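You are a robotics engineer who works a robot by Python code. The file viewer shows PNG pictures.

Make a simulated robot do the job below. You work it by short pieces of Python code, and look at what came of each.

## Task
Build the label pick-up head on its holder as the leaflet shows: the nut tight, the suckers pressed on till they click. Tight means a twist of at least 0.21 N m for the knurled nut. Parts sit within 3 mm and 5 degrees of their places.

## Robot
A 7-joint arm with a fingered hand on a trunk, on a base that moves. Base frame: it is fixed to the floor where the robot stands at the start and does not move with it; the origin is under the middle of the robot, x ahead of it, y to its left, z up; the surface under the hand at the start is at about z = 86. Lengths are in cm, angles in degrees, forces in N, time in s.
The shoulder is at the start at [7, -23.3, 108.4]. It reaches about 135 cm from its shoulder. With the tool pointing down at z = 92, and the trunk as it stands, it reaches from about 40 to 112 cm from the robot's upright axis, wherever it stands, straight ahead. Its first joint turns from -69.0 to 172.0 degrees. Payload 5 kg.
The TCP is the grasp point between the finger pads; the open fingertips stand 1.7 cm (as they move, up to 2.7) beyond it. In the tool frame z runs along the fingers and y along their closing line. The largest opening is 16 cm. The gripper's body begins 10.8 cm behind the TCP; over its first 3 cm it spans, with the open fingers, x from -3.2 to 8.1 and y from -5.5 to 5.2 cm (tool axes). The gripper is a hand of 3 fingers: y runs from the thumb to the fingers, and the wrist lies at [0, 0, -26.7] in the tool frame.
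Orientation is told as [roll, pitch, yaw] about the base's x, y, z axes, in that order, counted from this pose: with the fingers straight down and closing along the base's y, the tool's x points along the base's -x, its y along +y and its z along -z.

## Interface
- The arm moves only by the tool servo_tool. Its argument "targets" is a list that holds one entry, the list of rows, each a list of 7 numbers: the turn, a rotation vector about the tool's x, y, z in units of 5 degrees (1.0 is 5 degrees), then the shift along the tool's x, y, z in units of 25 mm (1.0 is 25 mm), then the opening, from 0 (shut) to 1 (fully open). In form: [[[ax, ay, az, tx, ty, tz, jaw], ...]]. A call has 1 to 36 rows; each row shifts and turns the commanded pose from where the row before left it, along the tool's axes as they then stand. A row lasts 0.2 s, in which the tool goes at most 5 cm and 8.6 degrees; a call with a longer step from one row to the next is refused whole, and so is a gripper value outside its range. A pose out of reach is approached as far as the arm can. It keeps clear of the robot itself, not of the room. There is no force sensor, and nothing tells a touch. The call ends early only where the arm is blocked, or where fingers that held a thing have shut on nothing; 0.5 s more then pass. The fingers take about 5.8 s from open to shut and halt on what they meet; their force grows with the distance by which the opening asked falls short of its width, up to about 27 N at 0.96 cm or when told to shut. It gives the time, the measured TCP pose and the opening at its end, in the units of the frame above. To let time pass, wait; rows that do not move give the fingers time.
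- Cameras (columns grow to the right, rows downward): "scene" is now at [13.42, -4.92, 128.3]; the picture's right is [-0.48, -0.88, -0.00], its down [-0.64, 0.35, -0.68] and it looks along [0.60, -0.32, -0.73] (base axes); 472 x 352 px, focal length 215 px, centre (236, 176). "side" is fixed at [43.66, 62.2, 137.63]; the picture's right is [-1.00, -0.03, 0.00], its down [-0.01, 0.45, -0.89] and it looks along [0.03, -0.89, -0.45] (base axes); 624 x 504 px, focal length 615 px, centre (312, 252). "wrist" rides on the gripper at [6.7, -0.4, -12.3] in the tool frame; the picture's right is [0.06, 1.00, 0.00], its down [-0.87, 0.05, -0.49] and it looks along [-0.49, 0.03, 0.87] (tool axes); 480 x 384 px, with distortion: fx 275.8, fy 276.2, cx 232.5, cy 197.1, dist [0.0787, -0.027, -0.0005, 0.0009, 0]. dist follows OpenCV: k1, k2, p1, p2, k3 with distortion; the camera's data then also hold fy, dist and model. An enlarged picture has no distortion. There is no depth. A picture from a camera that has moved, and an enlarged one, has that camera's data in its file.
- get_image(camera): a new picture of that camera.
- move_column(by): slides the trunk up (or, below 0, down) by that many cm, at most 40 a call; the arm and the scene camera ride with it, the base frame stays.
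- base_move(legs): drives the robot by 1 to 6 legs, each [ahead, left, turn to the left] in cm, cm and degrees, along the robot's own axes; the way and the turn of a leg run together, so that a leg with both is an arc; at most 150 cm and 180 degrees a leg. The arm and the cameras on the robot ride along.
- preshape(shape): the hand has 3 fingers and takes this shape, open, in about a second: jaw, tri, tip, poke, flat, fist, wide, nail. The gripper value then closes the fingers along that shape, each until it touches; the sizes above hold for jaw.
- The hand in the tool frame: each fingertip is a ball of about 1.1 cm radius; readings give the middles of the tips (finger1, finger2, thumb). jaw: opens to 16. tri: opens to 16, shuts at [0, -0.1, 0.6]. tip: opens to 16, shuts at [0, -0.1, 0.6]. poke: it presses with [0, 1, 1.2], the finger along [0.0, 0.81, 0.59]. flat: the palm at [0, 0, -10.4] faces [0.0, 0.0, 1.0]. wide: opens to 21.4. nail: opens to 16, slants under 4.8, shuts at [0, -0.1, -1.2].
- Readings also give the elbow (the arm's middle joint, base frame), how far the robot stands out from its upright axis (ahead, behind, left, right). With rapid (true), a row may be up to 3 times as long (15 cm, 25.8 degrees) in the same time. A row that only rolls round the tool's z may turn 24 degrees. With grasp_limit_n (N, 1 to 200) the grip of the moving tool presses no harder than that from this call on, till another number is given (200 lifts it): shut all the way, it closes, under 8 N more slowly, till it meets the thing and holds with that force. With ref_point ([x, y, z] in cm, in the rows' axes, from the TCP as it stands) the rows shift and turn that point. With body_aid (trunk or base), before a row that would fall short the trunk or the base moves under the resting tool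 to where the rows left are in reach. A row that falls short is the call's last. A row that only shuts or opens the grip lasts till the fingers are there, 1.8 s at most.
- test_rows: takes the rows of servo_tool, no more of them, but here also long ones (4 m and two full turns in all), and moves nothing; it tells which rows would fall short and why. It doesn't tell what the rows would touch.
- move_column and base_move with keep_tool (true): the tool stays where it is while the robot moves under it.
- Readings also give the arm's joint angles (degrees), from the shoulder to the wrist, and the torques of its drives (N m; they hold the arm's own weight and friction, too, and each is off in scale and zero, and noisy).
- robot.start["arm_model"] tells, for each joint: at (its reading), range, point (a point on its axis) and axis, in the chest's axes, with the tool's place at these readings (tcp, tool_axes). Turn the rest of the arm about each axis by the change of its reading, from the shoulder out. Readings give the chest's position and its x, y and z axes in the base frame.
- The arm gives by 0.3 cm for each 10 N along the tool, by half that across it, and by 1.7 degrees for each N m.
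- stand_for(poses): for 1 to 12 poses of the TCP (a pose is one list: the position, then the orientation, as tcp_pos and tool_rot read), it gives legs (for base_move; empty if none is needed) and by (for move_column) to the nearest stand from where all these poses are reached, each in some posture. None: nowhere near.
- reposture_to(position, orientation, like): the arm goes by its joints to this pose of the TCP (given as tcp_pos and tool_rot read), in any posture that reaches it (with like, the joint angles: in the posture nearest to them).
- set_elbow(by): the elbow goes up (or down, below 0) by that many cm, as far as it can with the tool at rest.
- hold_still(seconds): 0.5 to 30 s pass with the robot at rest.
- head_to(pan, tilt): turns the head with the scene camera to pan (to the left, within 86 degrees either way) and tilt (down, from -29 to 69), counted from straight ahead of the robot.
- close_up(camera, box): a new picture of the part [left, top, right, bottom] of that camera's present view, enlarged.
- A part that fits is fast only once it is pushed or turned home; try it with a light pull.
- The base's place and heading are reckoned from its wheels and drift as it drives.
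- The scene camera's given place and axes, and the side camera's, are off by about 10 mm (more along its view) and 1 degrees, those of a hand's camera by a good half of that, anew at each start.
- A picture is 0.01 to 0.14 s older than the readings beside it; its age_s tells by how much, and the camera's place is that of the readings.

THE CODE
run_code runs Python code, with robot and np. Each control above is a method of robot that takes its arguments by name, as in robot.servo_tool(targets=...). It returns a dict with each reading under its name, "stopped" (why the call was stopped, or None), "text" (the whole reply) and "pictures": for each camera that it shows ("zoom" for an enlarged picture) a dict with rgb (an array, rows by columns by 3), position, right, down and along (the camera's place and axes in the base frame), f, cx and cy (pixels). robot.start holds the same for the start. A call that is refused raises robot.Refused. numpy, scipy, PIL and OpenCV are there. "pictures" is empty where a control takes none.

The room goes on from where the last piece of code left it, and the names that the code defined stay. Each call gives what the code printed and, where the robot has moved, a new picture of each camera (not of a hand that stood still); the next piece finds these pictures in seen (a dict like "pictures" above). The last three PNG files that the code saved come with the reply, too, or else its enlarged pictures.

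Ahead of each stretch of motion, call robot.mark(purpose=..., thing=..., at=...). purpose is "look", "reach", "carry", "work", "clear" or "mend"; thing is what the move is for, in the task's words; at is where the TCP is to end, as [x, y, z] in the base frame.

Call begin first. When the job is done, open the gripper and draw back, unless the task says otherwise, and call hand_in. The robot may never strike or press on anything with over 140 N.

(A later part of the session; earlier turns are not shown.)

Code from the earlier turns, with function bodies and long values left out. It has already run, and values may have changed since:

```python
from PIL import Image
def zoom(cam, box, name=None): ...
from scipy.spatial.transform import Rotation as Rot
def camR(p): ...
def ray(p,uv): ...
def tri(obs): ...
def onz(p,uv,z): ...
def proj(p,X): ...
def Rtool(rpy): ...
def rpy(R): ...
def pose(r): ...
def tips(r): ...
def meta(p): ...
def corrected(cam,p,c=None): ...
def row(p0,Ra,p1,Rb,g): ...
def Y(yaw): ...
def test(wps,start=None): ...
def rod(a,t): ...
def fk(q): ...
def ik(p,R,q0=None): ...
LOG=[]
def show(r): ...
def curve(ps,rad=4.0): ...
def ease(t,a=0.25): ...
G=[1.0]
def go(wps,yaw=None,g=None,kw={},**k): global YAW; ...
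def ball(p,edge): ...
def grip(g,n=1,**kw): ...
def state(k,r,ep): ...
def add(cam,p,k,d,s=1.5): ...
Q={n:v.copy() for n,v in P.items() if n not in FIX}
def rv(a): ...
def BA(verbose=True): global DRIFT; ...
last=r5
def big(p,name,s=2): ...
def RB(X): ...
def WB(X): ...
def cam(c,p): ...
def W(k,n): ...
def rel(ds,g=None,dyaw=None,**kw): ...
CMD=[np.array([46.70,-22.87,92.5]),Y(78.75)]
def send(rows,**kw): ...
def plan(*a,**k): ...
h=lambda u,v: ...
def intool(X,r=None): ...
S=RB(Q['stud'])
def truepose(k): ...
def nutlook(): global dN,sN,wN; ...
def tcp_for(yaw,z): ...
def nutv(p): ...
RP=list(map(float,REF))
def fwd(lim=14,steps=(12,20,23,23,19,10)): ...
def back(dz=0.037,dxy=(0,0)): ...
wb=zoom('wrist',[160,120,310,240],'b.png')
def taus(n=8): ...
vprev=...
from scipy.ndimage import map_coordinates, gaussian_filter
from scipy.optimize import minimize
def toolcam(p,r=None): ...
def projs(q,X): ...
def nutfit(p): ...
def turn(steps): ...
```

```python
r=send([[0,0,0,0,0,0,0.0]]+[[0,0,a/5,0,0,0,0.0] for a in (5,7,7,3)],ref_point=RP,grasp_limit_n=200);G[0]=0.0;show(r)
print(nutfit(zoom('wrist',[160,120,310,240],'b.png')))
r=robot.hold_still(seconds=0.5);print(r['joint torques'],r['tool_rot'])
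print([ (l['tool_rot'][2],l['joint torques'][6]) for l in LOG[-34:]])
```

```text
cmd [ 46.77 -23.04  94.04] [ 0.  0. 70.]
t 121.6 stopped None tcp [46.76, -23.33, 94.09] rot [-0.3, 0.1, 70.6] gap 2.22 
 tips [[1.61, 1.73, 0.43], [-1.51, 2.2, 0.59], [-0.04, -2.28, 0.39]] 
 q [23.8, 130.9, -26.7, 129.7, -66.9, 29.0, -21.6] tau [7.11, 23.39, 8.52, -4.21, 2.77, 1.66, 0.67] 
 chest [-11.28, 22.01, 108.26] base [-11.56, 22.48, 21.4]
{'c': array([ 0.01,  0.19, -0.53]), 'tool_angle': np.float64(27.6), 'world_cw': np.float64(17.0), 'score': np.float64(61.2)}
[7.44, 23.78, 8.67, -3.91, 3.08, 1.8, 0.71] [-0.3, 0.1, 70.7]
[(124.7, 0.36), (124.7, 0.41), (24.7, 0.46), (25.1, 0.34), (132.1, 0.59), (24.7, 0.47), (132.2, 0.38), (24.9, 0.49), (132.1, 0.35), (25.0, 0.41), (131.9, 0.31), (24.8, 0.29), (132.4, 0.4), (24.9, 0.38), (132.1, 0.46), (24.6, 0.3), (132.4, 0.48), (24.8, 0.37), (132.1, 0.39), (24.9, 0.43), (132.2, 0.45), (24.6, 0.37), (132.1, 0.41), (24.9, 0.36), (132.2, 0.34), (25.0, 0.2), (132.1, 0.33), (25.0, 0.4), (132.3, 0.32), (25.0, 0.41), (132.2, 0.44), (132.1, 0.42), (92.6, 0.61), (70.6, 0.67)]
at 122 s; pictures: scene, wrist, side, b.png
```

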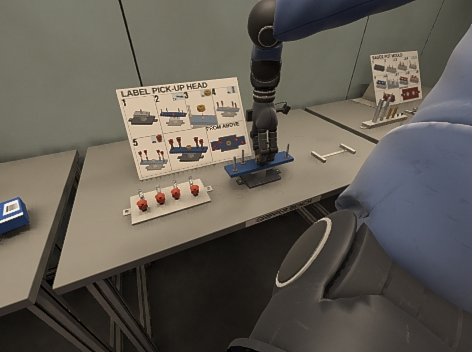

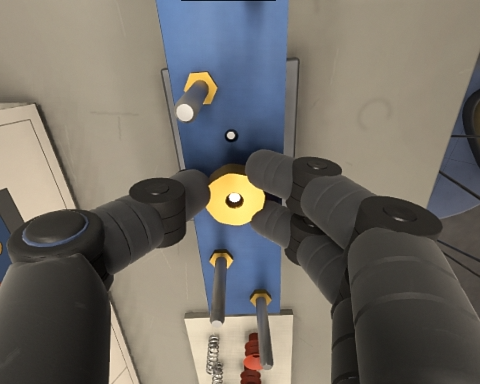

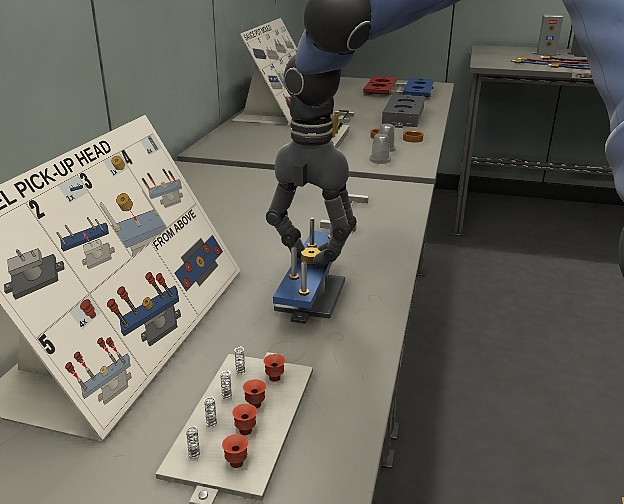

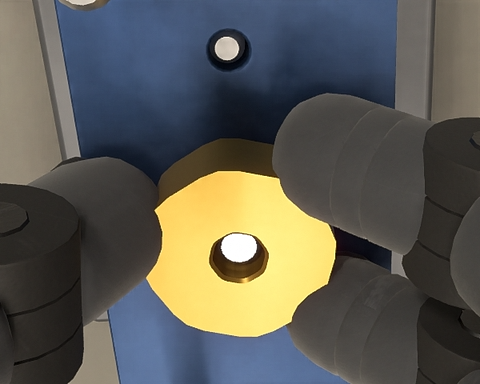

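```python
last=r
wz=zoom('wrist',[195,165,275,229],'c.png')
A=Image.open('a.png').crop((200,195,285,280)).resize((680,680),Image.BICUBIC);B=Image.open('b.png').crop((197,213,282,298)).resize((680,680),Image.BICUBIC)
im=Image.new('RGB',(1360,680));im.paste(A,(0,0));im.paste(B,(680,0));im.save('d.png')
def jac(q):
    q=np.array(q,float);p,R,_=fk(q);J=np.zeros((6,7))
    for i in range(7):
        d=np.zeros(7);d[i]=0.01;p2,R2,_=fk(q+d);J[:3,i]=(p2-p)/100/np.radians(.01);J[3:,i]=Rot.from_matrix(R2@R.T).as_rotvec()/np.radians(.01)
    return J
def wrench(r,base):
    J=jac(r['joint angles']);w=1/np.array([.8,.8,.6,.4,.12,.1,.07])
    F=np.linalg.lstsq(J.T*w[:,None],(np.array(r['joint torques'])-base)*w,rcond=None)[0];C=np.array(r['chest axes']).T
    return C@F[:3],C@F[3:]
print(wrench(r,np.array([7.2,25.5,7.2,-7.2,0.65,-0.22,0.38])))
```

```text
(array([-4.14,  8.81, -0.92]), array([ 0.86, -1.23, -0.32]))
at 122 s; pictures: c.png, d.png
```

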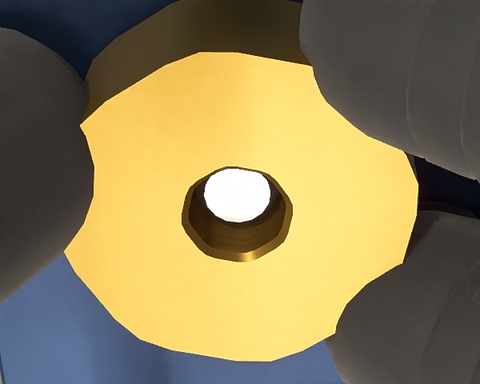

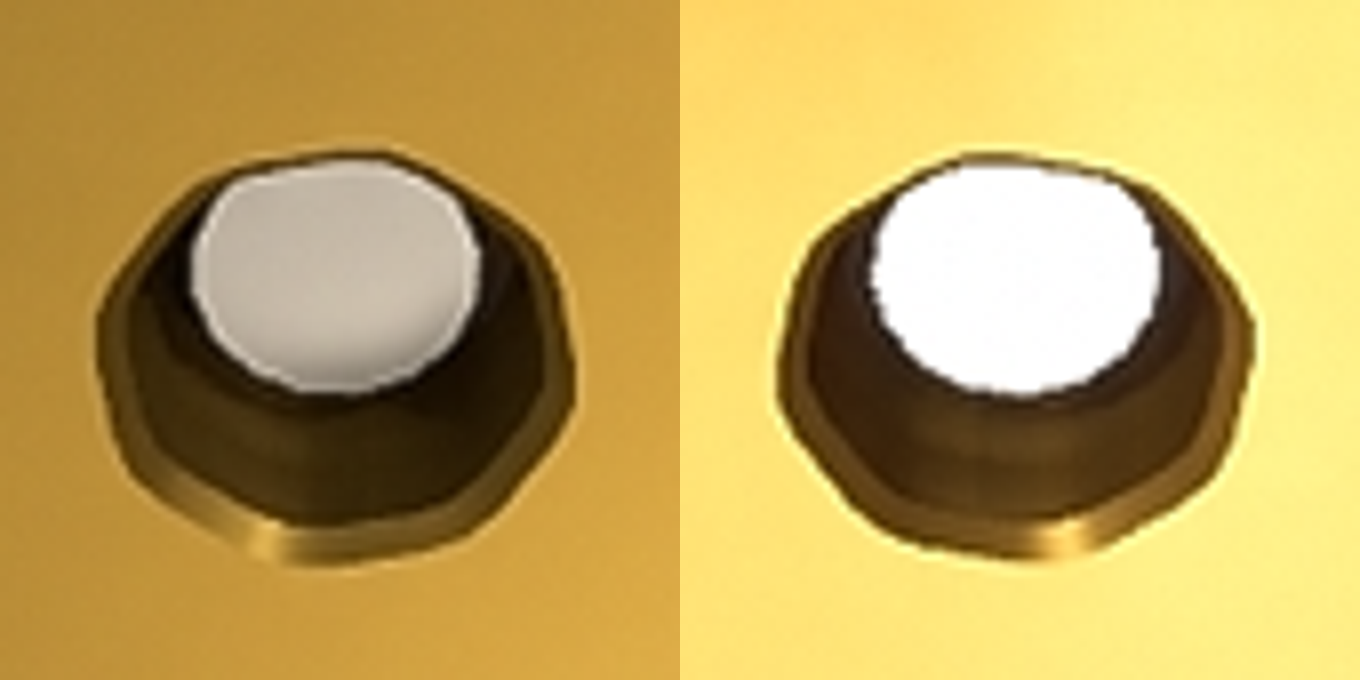

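```python
YAW=70
robot.mark(purpose='clear',thing='knurled nut',at=[47.5,-21,103])
grip(0.225)
wt=zoom('wrist',[160,120,310,240],'a.png');print(nutfit(wt))
r=go([[CMD[0][0],CMD[0][1],101.5],[47.5,-21,103]],80,None,turn=(0.3,1))
robot.mark(purpose='reach',thing='spring',at=[55.05,-1.8,90.5])
r=robot.preshape(shape='tri');last=r;G[0]=1.0;show(r)
```

```text
cmd [ 46.77 -23.04  94.04] [ 0.  0. 70.]
t 123.3 stopped None tcp [46.71, -23.02, 94.1] rot [-0.1, 0.1, 69.9] gap 3.72 
 tips [[1.53, 2.93, 0.5], [-1.47, 2.82, 0.6], [0.02, -3.03, 0.38]] 
 q [23.8, 130.8, -26.5, 129.7, -66.9, 29.1, -20.9] tau [7.13, 25.33, 6.9, -7.1, 0.56, -0.21, 0.34] 
 chest [-11.25, 22.15, 108.3] base [-11.55, 22.5, 21.5]
{'c': array([ 0.38,  0.11, -0.46]), 'tool_angle': np.float64(11.0), 'world_cw': np.float64(1.1), 'score': np.float64(92.2)}
cmd [ 47.5 -21.  103. ] [ 0.  0. 80.]
4 rows
t 125.1 stopped None tcp [47.19, -21.12, 103.11] rot [-0.2, 0.0, 79.8] gap 3.65 
 tips [[1.53, 2.93, 0.5], [-1.56, 2.83, 0.73], [0.02, -3.03, 0.38]] 
 q [21.9, 137.1, -18.7, 126.4, -68.6, 39.0, -31.6] tau [6.95, 22.89, 5.92, -9.11, 0.7, -0.27, 0.35] 
 chest [-11.25, 22.17, 108.27] base [-11.55, 22.49, 21.5]
t 126.0 stopped None tcp [47.2, -21.12, 103.11] rot [-0.2, 0.1, 79.8] gap 15.94 
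 tips [[1.53, 8.93, 0.58], [-1.53, 8.87, 0.67], [0.03, -9.04, 0.55]] 
 q [21.9, 137.1, -18.7, 126.4, -68.6, 39.0, -31.6] tau [6.55, 23.93, 6.34, -9.02, 0.56, -0.21, 0.4] 
 chest [-11.26, 22.17, 108.27] base [-11.55, 22.49, 21.5]
at 126 s; pictures: scene, wrist, side, a.png
```

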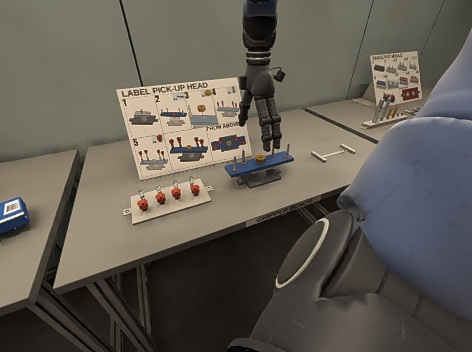

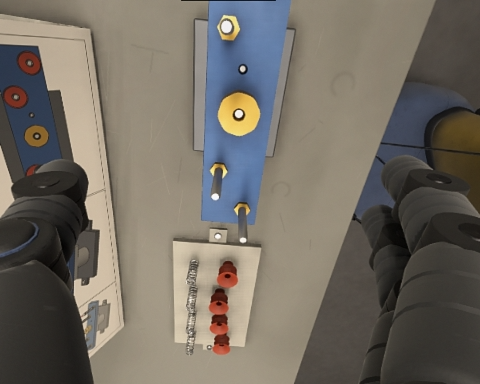

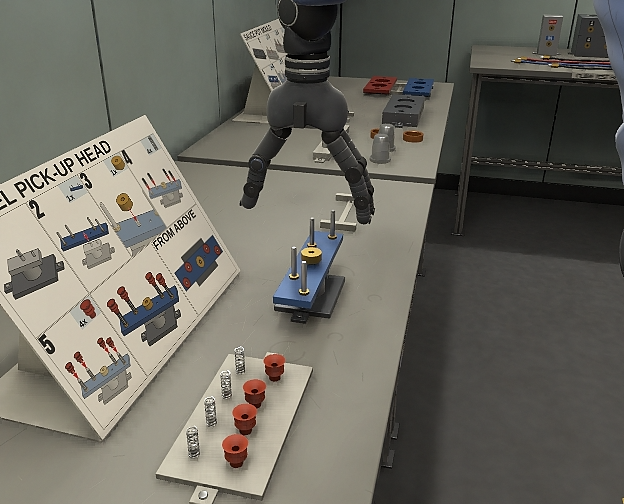

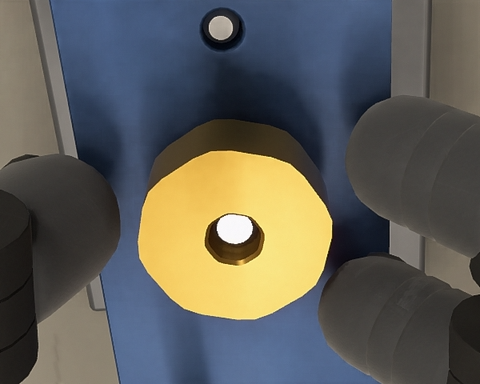

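```python
rT=last
def profile(p,r,uv,r0,r1,sign,z=0.1):
    q=toolcam(p,r);im=p['rgb'].astype(float);I=gaussian_filter(im[...,0]-im[...,2]*0.5,0.7)
    c=onz(q,uv,z);th=np.radians(np.arange(360));rr=np.linspace(r0,r1,120)
    for it in range(2):
        X=np.stack([c[0]+np.cos(th)[:,None]*rr,c[1]+np.sin(th)[:,None]*rr,np.full((360,120),z)],-1).reshape(-1,3)
        u=projs(q,X);V=map_coordinates(I,[u[:,1],u[:,0]],order=1).reshape(360,120)
        g=gaussian_filter(np.gradient(V,axis=1)*sign,(1,2));R=rr[g.argmax(1)]
        c=c+np.array([2*np.mean(R*np.cos(th)),2*np.mean(R*np.sin(th)),0])
    F=np.fft.rfft(R)/180
    return c,R,F
rC=LOG[-2]
c,R_,F=profile(wt,rC,(235,238),1.4,1.8,-1);print(c,R_.mean(),np.abs(F[:25]).round(3).tolist(),'ph10',np.degrees(-np.angle(F[10]))/10%36)
c,R2,F=profile(wt,rC,(235,238),0.45,0.6,1);print('C hole',c,np.abs(F[[8,10,12]]).round(4).tolist(),np.degrees(-np.angle(F[10]))/10%36,rC['tool_rot'])
rB=LOG[-3]
c,R2,F=profile(wz,rB,(237,214),0.45,0.6,1);print('B hole',c,np.abs(F[[8,10,12]]).round(4).tolist(),np.degrees(-np.angle(F[10]))/10%36,rB['tool_rot'])
rA=LOG[-6]
c,R2,F=profile(wN,rA,(238,239),0.45,0.6,1);print('A hole',c,np.abs(F[[8,10,12]]).round(4).tolist(),np.degrees(-np.angle(F[10]))/10%36,rA['tool_rot'])
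c,R3,F=profile(wN,rA,(238,239),1.4,1.8,-1);print('A outer',np.abs(F[:25]).round(3).tolist(),np.degrees(-np.angle(F[10]))/10%36)
dC=zoom('side',[260,200,364,284],'b.png');print(nutv(dC),nutv(dN))
wC=zoom('wrist',[199,82,279,146],'a.png')
```

```text
[0.06 0.12 0.1 ] 1.6066479925303456 [3.213, 0.0, 0.001, 0.0, 0.0, 0.0, 0.0, 0.0, 0.025, 0.0, 0.0, 0.0, 0.0, 0.0, 0.0, 0.0, 0.0, 0.0, 0.0, 0.0, 0.0, 0.0, 0.0, 0.0, 0.002] ph10 15.211606885111014
C hole [0.06 0.12 0.1 ] [0.0057, 0.0017, 0.0018] 34.353919322240884 [-0.1, 0.1, 69.9]
B hole [-0.37  0.2   0.1 ] [0.0072, 0.0009, 0.0011] 4.332563231630284 [-0.3, 0.1, 70.6]
A hole [0.18 0.06 0.1 ] [0.0063, 0.002, 0.0024] 31.008740150074004 [-0.2, -0.1, 132.2]
A outer [3.193, 0.0, 0.002, 0.0, 0.001, 0.0, 0.0, 0.0, 0.025, 0.0, 0.0, 0.0, 0.0, 0.0, 0.0, 0.0, 0.0, 0.0, 0.0, 0.0, 0.0, 0.0, 0.0, 0.0, 0.003] 24.198219754450392
(16.06, 0, 0.96) (16.05, 0, 0.97)
at 126 s; pictures: b.png, a.png
```

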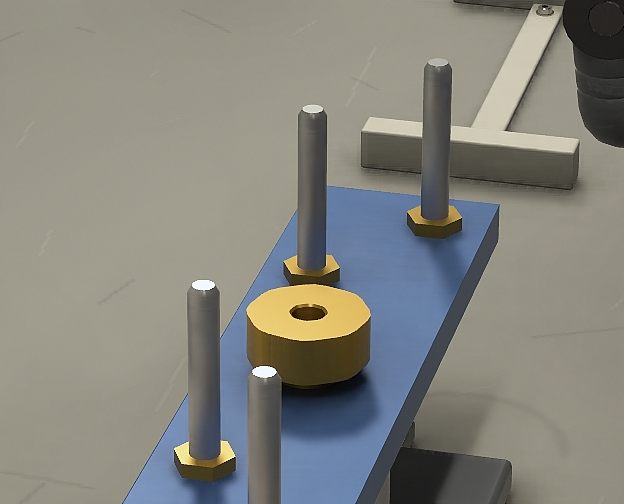

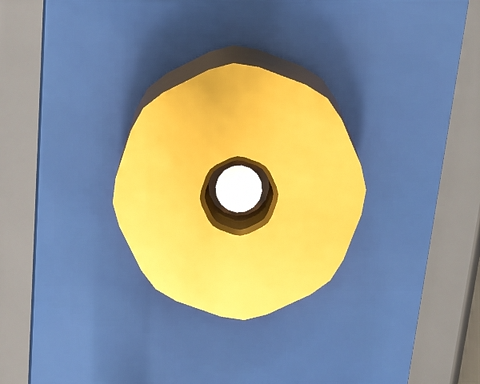

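```python
for nm,p,r,uv in (('A',wN,rA,(238,239)),('B',wz,rB,(237,214)),('C',wt,rC,(235,238))):
    c,R2,F=profile(p,r,uv,0.45,0.6,1);a=np.degrees(-np.angle(F[8]))/8
    c,R2,F=profile(p,r,uv,1.4,1.8,-1);b=np.degrees(-np.angle(F[8]))/8
    print(nm,'hole world',round((a-r['tool_rot'][2])%45,1),'outer world',round((b-r['tool_rot'][2])%45,1))
c,R2,F=profile(wC,rT,(239,195),1.4,1.8,-1,z=9.08);print('now',(np.degrees(-np.angle(F[8]))/8-rT['tool_rot'][2])%45)
i2=[i for i,l in enumerate(LOG) if abs(l['t']-53)<0.8][-1];print(LOG[i2]['tool_rot'])
c,R2,F=profile(wb,LOG[i2],(235,239),1.4,1.8,-1);a2=(np.degrees(-np.angle(F[8]))/8-LOG[i2]['tool_rot'][2])%45;print('after stroke 2',a2,'predicted after 14',(a2+12*107.3)%45)
```

```text
A hole world 8.7 outer world 11.3
B hole world 4.4 outer world 41.1
C hole world 3.2 outer world 3.7
now 3.6885956281308268
[0.2, 0.1, 132.2]
after stroke 2 3.6199372015993276 predicted after 14 31.21993720159935
at 126 s; pictures: none, as the robot has not moved
```

```python
def handpts(gap,fx=1.5):
    y=gap/2+1.1;out=[]
    def seg(a,b,r):
        for t in np.linspace(0,1,8): out.append([*(np.array(a)*(1-t)+np.array(b)*t),r])
    for s in (1,-1):
        seg([s*fx,y,.6],[s*1.5,y+2.25,-1.3],1.1);seg([s*1.5,y+2.25,-1.3],[s*1.5,y+3.5,-5.3],1.25);out.append([s*fx,y+.45,1.55,.35])
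    seg([0,-y-.1,.5],[0,-y-1.9,-2.2],1.15);seg([0,-y-1.9,-2.2],[0,-y-4.4,-5.2],1.4);out.append([0,-y-.8,1.3,.35])
    return np.array(out)
def clearance(p,yaw,gap,cyl):
    H=handpts(gap);X=p+H[:,:3]@Y(yaw).T;m=9
    for c,r,zt in cyl:
        dr=np.maximum(np.linalg.norm(X[:,:2]-c[:2],axis=1)-r,0);dz=np.maximum(X[:,2]-zt,0);m=min(m,(np.hypot(dr,dz)-H[:,3]).min())
    return round(float(m),1)
SP={i:RB(Q[f'sp{i}']) for i in (1,2,3,4)};SU={i:RB(Q[f's{i}']) for i in (1,2,3,4)};PIN={i:RB(Q[f'q{i}']) for i in (1,2,3,4)}
print(SP,SU,PIN)
yaws=list(range(-20,181,10));print(yaws)
for i in (4,3,2,1):
    cyl=[(SU[j],1.4,89.7) for j in SU]+[(SP[j],.65,90.55) for j in SP if j<i]
    print('sp',i,[clearance(np.r_[SP[i][:2],90.4],y,2.4,cyl) for y in yaws])
for i in (4,3,2,1):
    cyl=[(SU[j],1.4,89.7) for j in SU if j<i]+[(SP[j],.45,88) for j in SP]
    print('su',i,[clearance(np.r_[SU[i][:2],89.2],y,3.8,cyl) for y in yaws])
for i in (1,2,3,4):
    cyl=[(PIN[j],.65,97.35) for j in PIN if j!=i]+[(S,1.65,94.05)]
    print('pin',i,[clearance(np.r_[PIN[i][:2],96.2],y,2.4,cyl) for y in yaws])
for i in (1,2,3,4):
    cyl=[(PIN[j],1.4,99.3) for j in PIN if j!=i]+[(S,1.65,94.05)]
    print('pinS',i,[clearance(np.r_[PIN[i][:2],98.5],y,3.8,cyl) for y in yaws])
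```

```text
{1: array([57.99, 12.98, 90.51]), 2: array([56.98,  8.07, 90.51]), 3: array([56.02,  3.17, 90.51]), 4: array([55.01, -1.74, 90.5 ])} {1: array([53.21, 13.92, 89.68]), 2: array([52.89,  8.98, 89.68]), 3: array([52.32,  4.51, 89.68]), 4: array([50.44, -0.76, 89.67])} {1: array([ 43.42, -32.03,  97.33]), 2: array([ 46.79, -28.62,  97.34]), 3: array([ 49.  , -17.84,  97.34]), 4: array([ 47.26, -13.4 ,  97.34])}
[-20, -10, 0, 10, 20, 30, 40, 50, 60, 70, 80, 90, 100, 110, 120, 130, 140, 150, 160, 170, 180]
sp 4 [-0.2, 0.1, -0.3, -0.5, -0.4, -0.4, -0.6, -0.6, -0.5, -0.3, -0.1, -0.4, -0.6, -0.6, -0.5, -0.2, 0.1, 0.5, 0.2, 0.1, 0.3]
sp 3 [-0.2, 0.2, -0.3, -0.5, -0.9, -1.0, -1.0, -1.0, -0.7, -0.4, -0.7, -1.0, -1.0, -1.0, -0.9, -0.6, -0.1, 0.4, 0.2, 0.1, 0.3]
sp 2 [-0.2, 0.1, -0.3, -0.5, -0.5, -0.8, -1.0, -1.0, -0.8, -0.5, -0.4, -0.7, -0.9, -1.0, -0.9, -0.6, -0.2, 0.2, 0.2, 0.1, 0.3]
sp 1 [1.9, 1.5, 1.0, 0.6, 0.2, -0.2, -0.4, -0.5, -0.4, -0.2, 0.1, -0.3, -0.4, -0.5, -0.4, -0.1, 0.3, 0.6, 0.7, 0.9, 1.3]
su 4 [-0.7, -1.1, -1.1, -1.1, -0.4, 0.3, 0.8, 0.9, 0.5, 0.2, 0.1, 0.3, 0.7, 1.1, 1.1, 0.4, -0.2, -0.6, -0.8, -0.6, -0.2]
su 3 [-1.1, -1.1, -1.1, -1.1, -1.1, -1.1, -0.7, -0.1, -0.2, -0.4, -0.2, 0.1, 0.5, 1.0, 1.1, 0.5, -0.1, -0.7, -1.1, -1.1, -1.1]
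su 2 [-1.1, -1.1, -1.1, -1.1, -1.1, -1.1, -0.6, -0.0, 0.2, -0.1, -0.3, -0.0, 0.4, 0.8, 1.3, 1.0, 0.4, -0.3, -0.9, -1.1, -1.1]
su 1 [2.5, 3.1, 3.1, 2.6, 2.3, 2.1, 1.6, 1.1, 0.7, 0.4, 0.3, 0.5, 0.8, 1.2, 1.7, 2.3, 2.8, 3.2, 2.7, 2.2, 1.8]
pin 1 [-1.1, -0.5, 0.1, 0.7, 1.1, 1.5, 2.0, 2.5, 3.0, 2.6, 2.1, 1.6, 1.0, 0.4, -0.2, -0.6, -0.6, -0.2, 0.3, 0.9, 1.6]
pin 2 [0.3, 0.9, 1.3, 1.1, 0.8, 0.7, 0.8, 1.0, 1.2, 1.1, 0.7, 0.2, -0.5, -1.1, -1.1, -0.8, -0.7, -1.1, -1.1, -0.5, 0.1]
pin 3 [-0.1, -0.8, -1.1, -1.1, -0.5, -1.0, -1.1, -1.0, -0.3, 0.3, 0.8, 1.2, 1.1, 0.9, 0.8, 0.7, 0.9, 1.2, 1.2, 0.7, 0.1]
pin 4 [1.4, 0.7, 0.1, -0.4, -0.6, -0.5, -0.0, 0.5, 1.2, 1.8, 2.3, 2.7, 2.8, 2.3, 1.8, 1.4, 0.9, 0.5, -0.1, -0.8, -1.1]
pinS 1 [-1.1, -1.1, -0.6, -0.1, 0.5, 1.1, 1.6, 2.2, 2.5, 1.9, 1.4, 0.9, 0.2, -0.4, -1.1, -1.1, -1.1, -1.1, -0.5, 0.2, 0.8]
pinS 2 [-0.5, 0.2, 0.8, 1.4, 1.9, 2.4, 2.3, 1.7, 1.1, 0.5, -0.0, -0.6, -1.1, -1.1, -1.1, -1.1, -1.1, -1.1, -1.1, -1.1, -0.6]
pinS 3 [-0.8, -1.1, -1.1, -1.1, -1.1, -1.1, -1.1, -1.1, -1.0, -0.4, 0.1, 0.7, 1.3, 1.9, 2.4, 2.2, 1.7, 1.2, 0.6, -0.1, -0.7]
pinS 4 [0.6, -0.1, -0.7, -1.1, -1.1, -1.1, -0.9, -0.2, 0.4, 1.0, 1.6, 2.1, 2.6, 2.0, 1.4, 0.9, 0.3, -0.3, -0.8, -1.1, -1.1]
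at 126 s; pictures: none, as the robot has not moved
```

```python
r20=go([[53,-5,102],[SP[4][0],SP[4][1],95]],150,0.14,v=1.5)
r20=last
w20=zoom('wrist',[150,95,330,239],'a.png');print(proj(cam('wrist',w20),SP[4]))
d20=zoom('side',[170,270,320,391],'b.png')
```

```text
cmd [55.01 -1.74 95.  ] [  0.   0. 150.]
22 rows
t 130.9 stopped None tcp [54.91, -1.74, 95.02] rot [0.0, -0.1, 149.8] gap 2.2 
 tips [[1.45, 2.05, 0.54], [-1.49, 2.07, 0.57], [0.0, -2.37, 0.49]] 
 q [-7.1, 133.3, 8.5, 128.2, -59.6, 31.5, -75.5] tau [28.82, 21.29, 6.37, -7.71, 0.72, -0.23, 0.46] 
 chest [-11.25, 22.21, 108.31] base [-11.55, 22.49, 21.5]
[213.09 175.08]
at 131 s; pictures: scene, wrist, side, a.png, b.png
```

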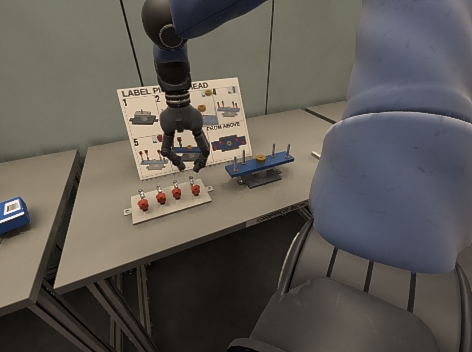

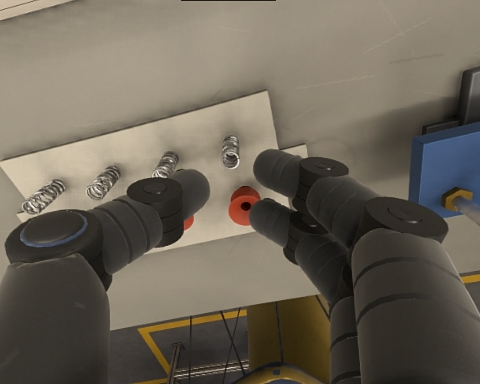

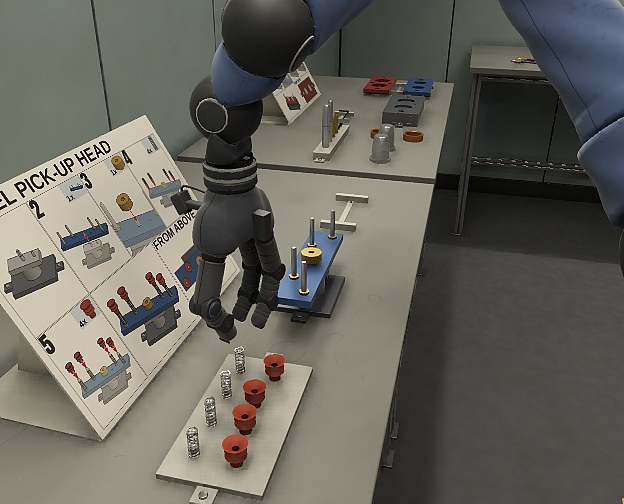

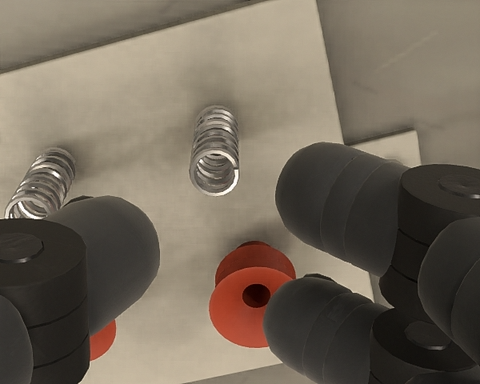

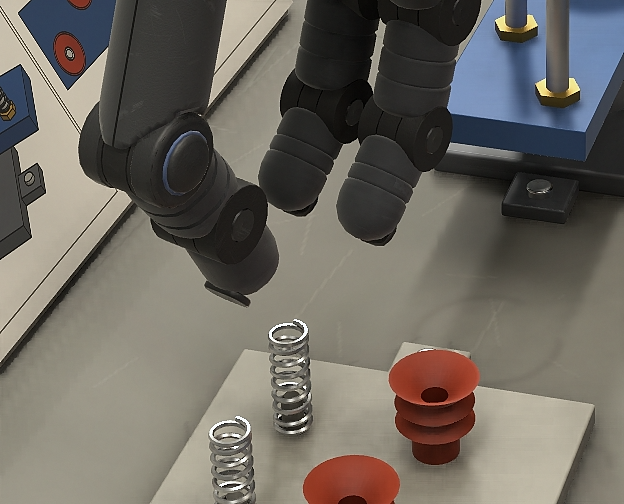

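```python
state(20,r20,1);add('wrist',w20,20,{'sp4':(215,172.5)})
w20b=zoom('wrist',[10,120,190,264],'c.png')
X=(onz(cam('wrist',w20),(215,172.5),90.5)+SP[4])/2;print(X)
SREF=np.array([0,0.4,0])
tgt=X-Y(150)@SREF;tgt[2]=90.4
r21=go([tgt],150,0.106,v=1.5)
w21=zoom('wrist',[175,140,295,236],'a.png');print(proj(cam('wrist',w21),X),intool(X))
d21=zoom('side',[185,305,310,406],'b.png')
print([proj(cam('wrist',w20b),SP[i]) for i in (1,2,3)])
```

```text
[55.03 -1.78 90.5 ]
cmd [55.23 -1.43 90.4 ] [  0.   0. 150.]
5 rows
t 132.4 stopped None tcp [55.15, -1.33, 90.58] rot [0.1, -0.2, 149.8] gap 1.74 
 tips [[1.46, 1.83, 0.56], [-1.54, 1.92, 0.62], [0.01, -2.1, 0.53]] 
 q [-11.4, 131.9, 8.4, 129.3, -57.4, 26.5, -73.8] tau [31.14, 21.49, 6.12, -6.34, 0.79, -0.36, 0.42] 
 chest [-11.22, 22.22, 108.31] base [-11.55, 22.49, 21.5]
[258.82 223.15] [0.12 0.45 0.08]
[array([ 56.4 , 238.32]), array([218.53, 198.6 ]), array([391.31, 154.86])]
at 132 s; pictures: scene, wrist, side, c.png, a.png, b.png
```

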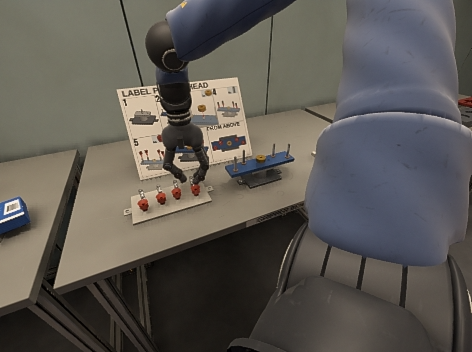

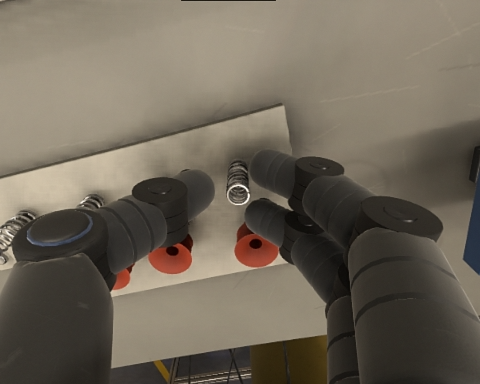

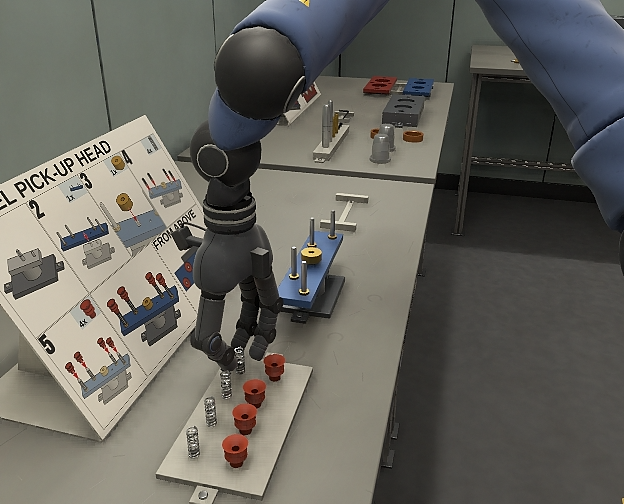

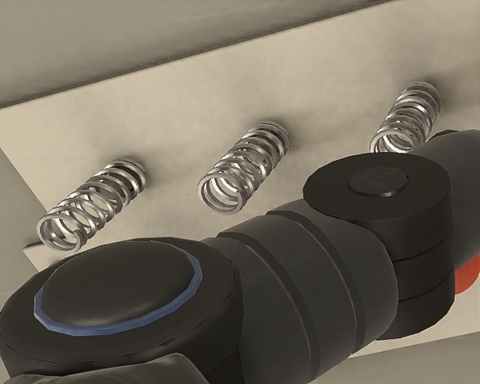

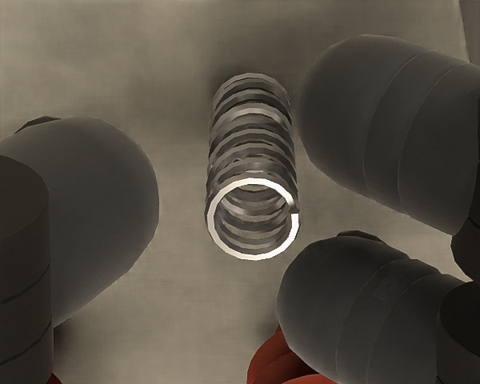

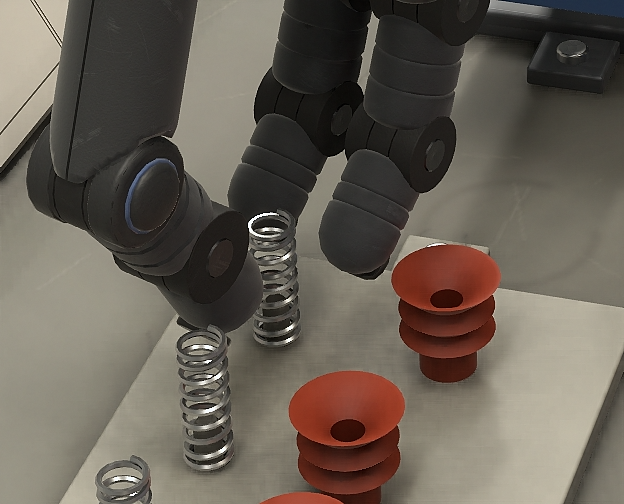

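```python
add('wrist',w20b,20,{'sp1':(61,233),'sp2':(222,194)})
print(intool(onz(cam('wrist',w21),(253,219),90.5)))
r22=send([[0,0,0,0.1/2.5,0,0.05/2.5,G[0]],[0,0,0,0,0,0,0.0]],grasp_limit_n=5);G[0]=0.0;show(r22)
w22=zoom('wrist',[175,140,295,236],'a.png')
d22=zoom('side',[185,305,310,406],'b.png')
```

```text
[0.18 0.37 0.08]
cmd [55.32 -1.48 90.35] [  0.   0. 150.]
t 134.1 stopped None tcp [55.27, -1.59, 90.38] rot [0.0, -0.1, 149.8] gap 0.0 
 tips [[1.41, 0.93, 0.62], [-1.45, 0.85, 0.61], [0.06, -1.03, 0.38]] 
 q [-11.5, 131.9, 8.3, 129.2, -57.4, 26.4, -74.0] tau [31.09, 21.37, 6.37, -6.79, 0.51, -0.19, 0.39] 
 chest [-11.22, 22.22, 108.31] base [-11.55, 22.49, 21.5]
at 134 s; pictures: scene, wrist, side, a.png, b.png
```

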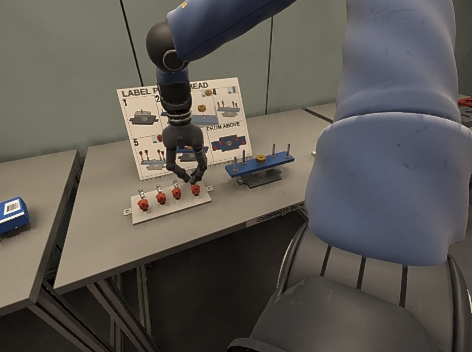

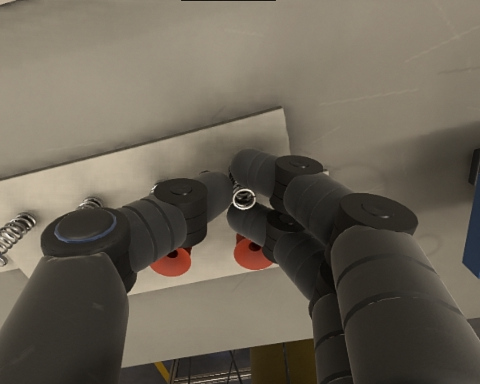

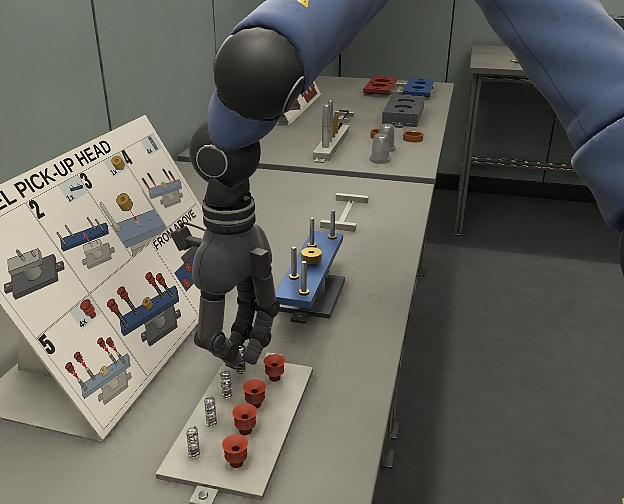

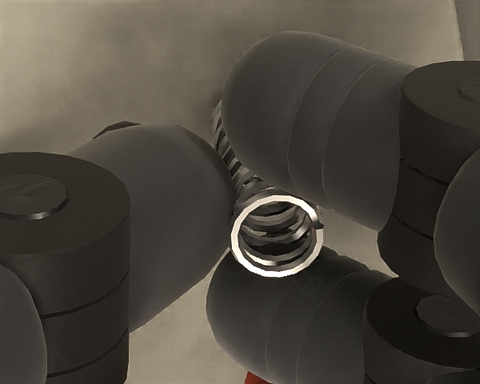

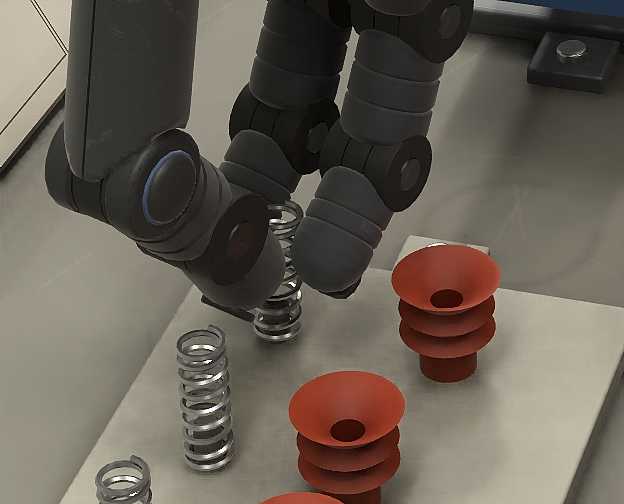

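```python
robot.mark(purpose='carry',thing='spring',at=[49.2,-17.3,96.3])
r23=go([[CMD[0][0],CMD[0][1],94.5]],150,None,v=0.9)
w23=zoom('wrist',[175,140,295,236],'a.png')
d23=zoom('side',[185,285,310,386],'b.png')
s23=zoom('scene',[150,140,229,199]);big(s23,'c.png')
```

```text
cmd [55.32 -1.48 94.5 ] [  0.   0. 150.]
7 rows
t 135.8 stopped None tcp [55.05, -1.48, 94.47] rot [0.0, -0.1, 149.8] gap 0.0 
 tips [[1.41, 0.93, 0.62], [-1.45, 0.77, 0.57], [0.06, -1.03, 0.38]] 
 q [-8.1, 133.4, 8.8, 128.1, -59.1, 30.9, -75.0] tau [29.32, 21.97, 6.34, -8.03, 0.64, -0.23, 0.25] 
 chest [-11.24, 22.22, 108.31] base [-11.55, 22.49, 21.5]
at 136 s; pictures: scene, wrist, side, a.png, b.png, c.png
```

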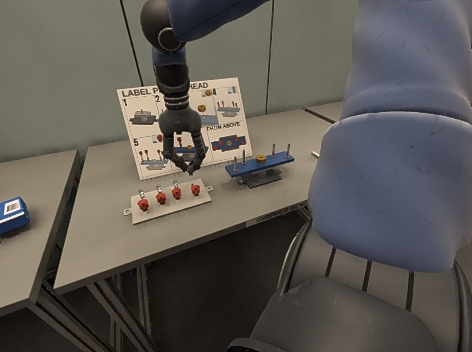

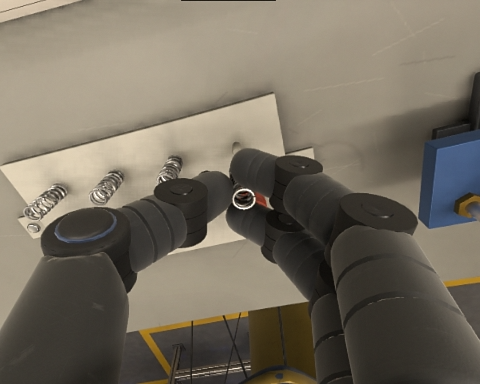

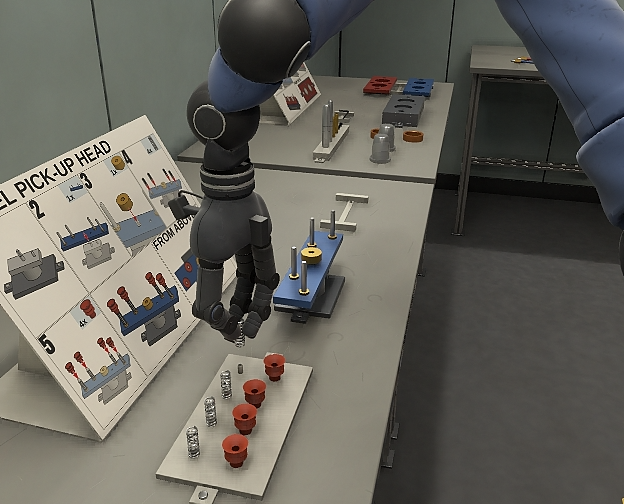

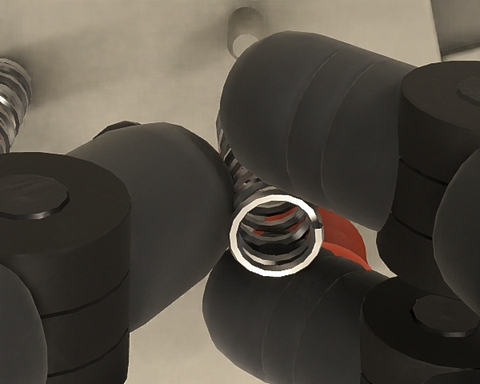

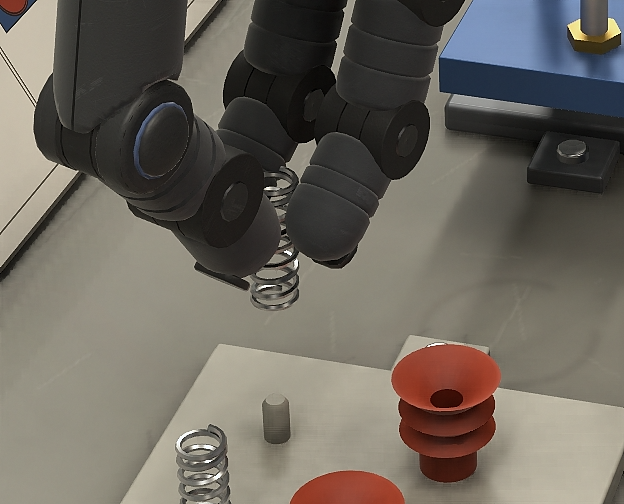

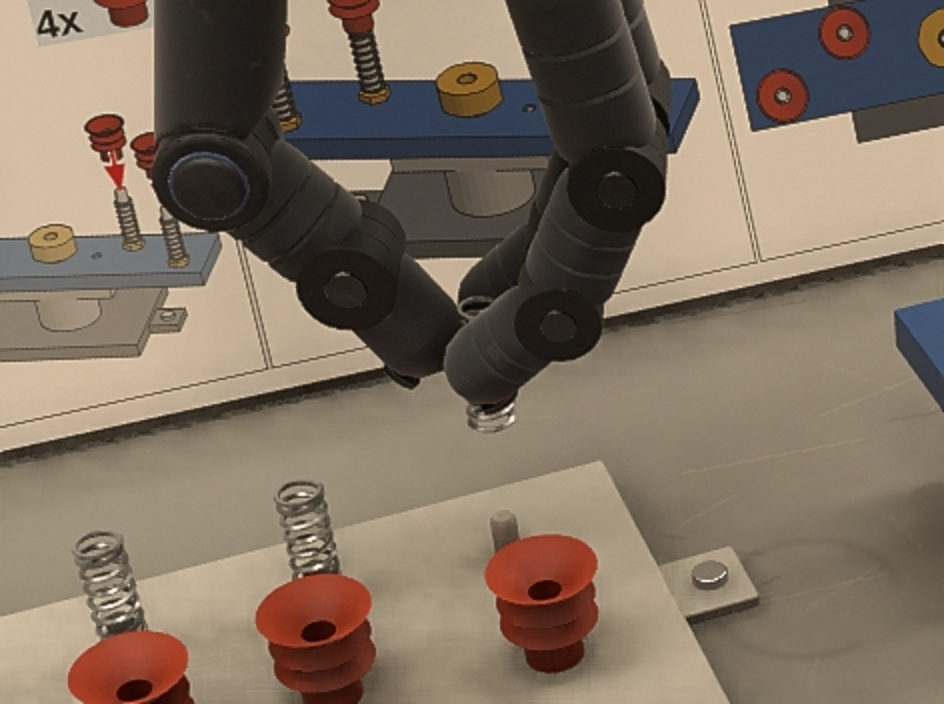

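```python
Bt,e=tri([(cam('side',d23),(274.5,294)),(cam('scene',s23),h(491,417))]);print(Bt,e,intool(Bt))
Tp,e=tri([(cam('side',d23),(276,181)),(cam('scene',s23),h(481,311)),(cam('wrist',w23),(276.5,235))]);print(Tp,e,intool(Tp))
print('peg',tri([(cam('side',d23),(275.5,399)),(cam('scene',s23),h(503,516)),(cam('wrist',w23),(244.5,46))]))
print('s4',2*proj(cam('scene',s23),SU[4])+.5,proj(cam('side',d23),SU[4]))
print(intool(onz(cam('wrist',w23),(276.5,235),last['tcp_pos'][2]+0.2)))
im=Image.fromarray(d23['rgb']).crop((215,150,335,330)).resize((600,900),Image.BICUBIC).point(lambda v:255*(v/255)**0.7);im.save('b.png')
im=Image.fromarray(s23['rgb']).crop((205,130,285,230)).resize((720,900),Image.BICUBIC).point(lambda v:255*(v/255)**0.7);im.save('c.png')
```

```text
[54.91 -1.78 91.37] [0.00627662961936279, 0.006276629619367889] [0.04 0.33 3.1 ]
[54.78 -1.97 94.67] [0.043143363167035265, 0.035652674183734794, 0.030285049059590445] [ 0.01  0.56 -0.2 ]
peg (array([55.05, -1.69, 88.07]), [0.025730363851938127, 0.015652826247857233, 0.031543174744871])
s4 [542.38 568.53] [445.18 376.31]
[ 0.05  0.56 -0.2 ]
at 136 s; pictures: b.png, c.png
```

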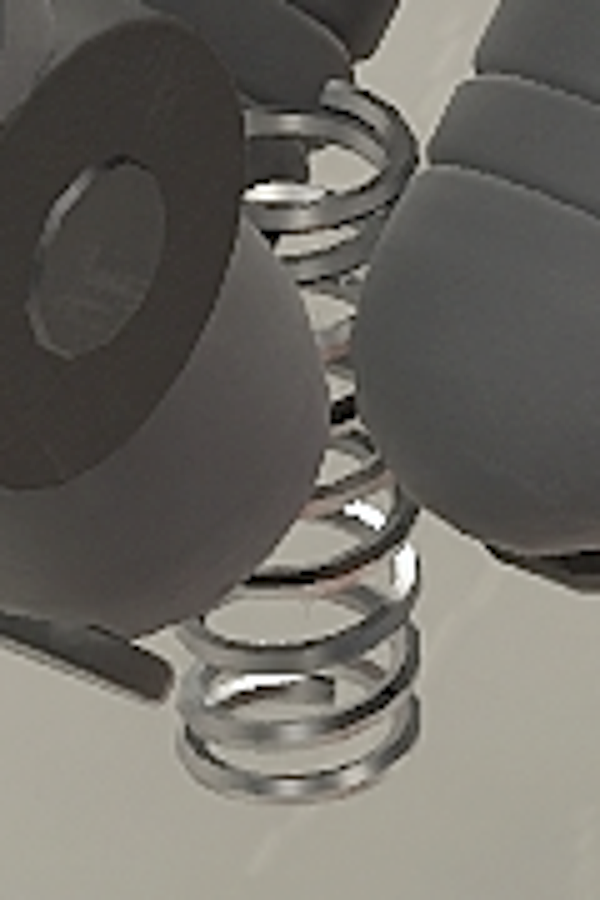

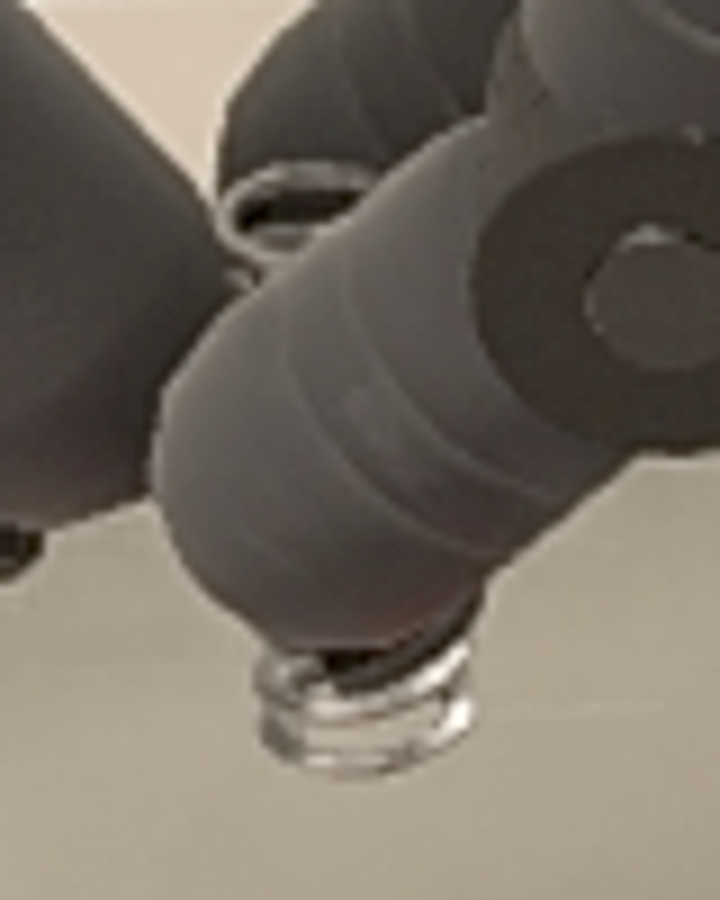

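```python
def upright(top,bot,yaw):
    R=Y(yaw);a=R@(np.array(bot)-top);a/=np.linalg.norm(a);ax=np.cross(a,[0,0,-1.]);s=np.linalg.norm(ax)
    return (Rot.from_rotvec(ax/s*np.arcsin(s)).as_matrix() if s>1e-6 else np.eye(3))@R
def e_near(R,yaw):
    e=rpy(R);e[2]+=360*np.round((yaw-e[2])/360);return e
def carry(top,bot,pin,yaw,hgt=0.6,via=None,v=4.0):
    R=upright(top,bot,yaw);e=e_near(R,yaw);t=PIN[pin]+[0,0,hgt]-R@np.array(bot)
    p=CMD[0];u=np.r_[(t-p)[:2],0];L=np.linalg.norm(u);u/=L
    wps=(via or [])+[np.r_[(p+u*min(5,L*0.25))[:2],t[2]+2.5],t+[0,0,2.5],t]
    return go(wps,e[2],None,rp=e[:2],v=v,turn=(0.15,0.95))
def lookat(X,names=('b.png','c.png'),marks=()):
    global dL,sL
    full=robot.get_image(camera='side')['pictures']['side'];u=proj(cam('side',full),X).round()
    dL=zoom('side',[int(u[0]-52),int(u[1]-42),int(u[0]+52),int(u[1]+42)])
    full=robot.get_image(camera='scene')['pictures']['scene'];u=proj(cam('scene',full),X).round()
    sL=zoom('scene',[int(u[0]-39),int(u[1]-29),int(u[0]+39),int(u[1]+29)])
    dL=sub(dL,proj(cam('side',dL),X),280,3);sL=sub(sL,proj(cam('scene',sL),X),140,6)
    Image.fromarray(dL['rgb']).save(names[0]);Image.fromarray(sL['rgb']).save(names[1])
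    for m in marks: print('pred',np.round(m,2),'side',proj(cam('side',dL),m).round(0),'scene',proj(cam('scene',sL),m).round(0))
def sub(p,c,w,s):
    x0,y0=int(round(c[0]-w/2)),int(round(c[1]-w/2));q=meta(p)
    im=Image.fromarray(p['rgb']).crop((x0,y0,x0+w,y0+w)).resize((w*s,w*s),Image.BICUBIC).point(lambda v:255*(v/255)**0.75)
    q['rgb']=np.array(im);q['f']=p['f']*s;q['cx']=(p['cx']-x0+.5)*s-.5;q['cy']=(p['cy']-y0+.5)*s-.5
    return q
def TW(x): p,R=pose(last);return p+R@np.array(x)
def T2(a,b):
    X,e=tri([(cam('side',dL),a),(cam('scene',sL),b)]);return X,round(e[0],3)
top,bot=np.array([0.03,0.56,-0.2]),np.array([0.04,0.33,3.1])
r24=carry(top,bot,3,145,hgt=0.8)
lookat(PIN[3]+[0,0,1.5],marks=[PIN[3],TW(bot),TW(top)])
w24=zoom('wrist',[175,120,295,216],'a.png');print(proj(cam('wrist',w24),PIN[3]))
```

```text
cmd [ 49.29 -17.38 101.21] [  3.99  -0.17 144.99]
8 rows
t 137.9 stopped None tcp [49.03, -17.43, 101.28] rot [4.0, -0.3, 145.1] gap 0.0 
 tips [[1.41, 0.93, 0.62], [-1.45, 0.77, 0.57], [0.06, -1.03, 0.38]] 
 q [13.7, 133.9, -9.7, 126.6, -72.2, 37.5, -91.8] tau [14.37, 24.03, 5.43, -9.0, 0.17, -0.35, 0.32] 
 chest [-11.34, 22.26, 108.25] base [-11.55, 22.49, 21.5]
pred [ 49.   -17.84  97.34] side [422. 585.] scene [420. 581.]
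pred [ 48.74 -17.89  98.21] side [454. 488.] scene [444. 500.]
pred [ 48.74 -17.89 101.52] side [450. 116.] scene [446. 142.]
[239.66 179.97]
at 138 s; pictures: scene, wrist, side, b.png, c.png, a.png
```

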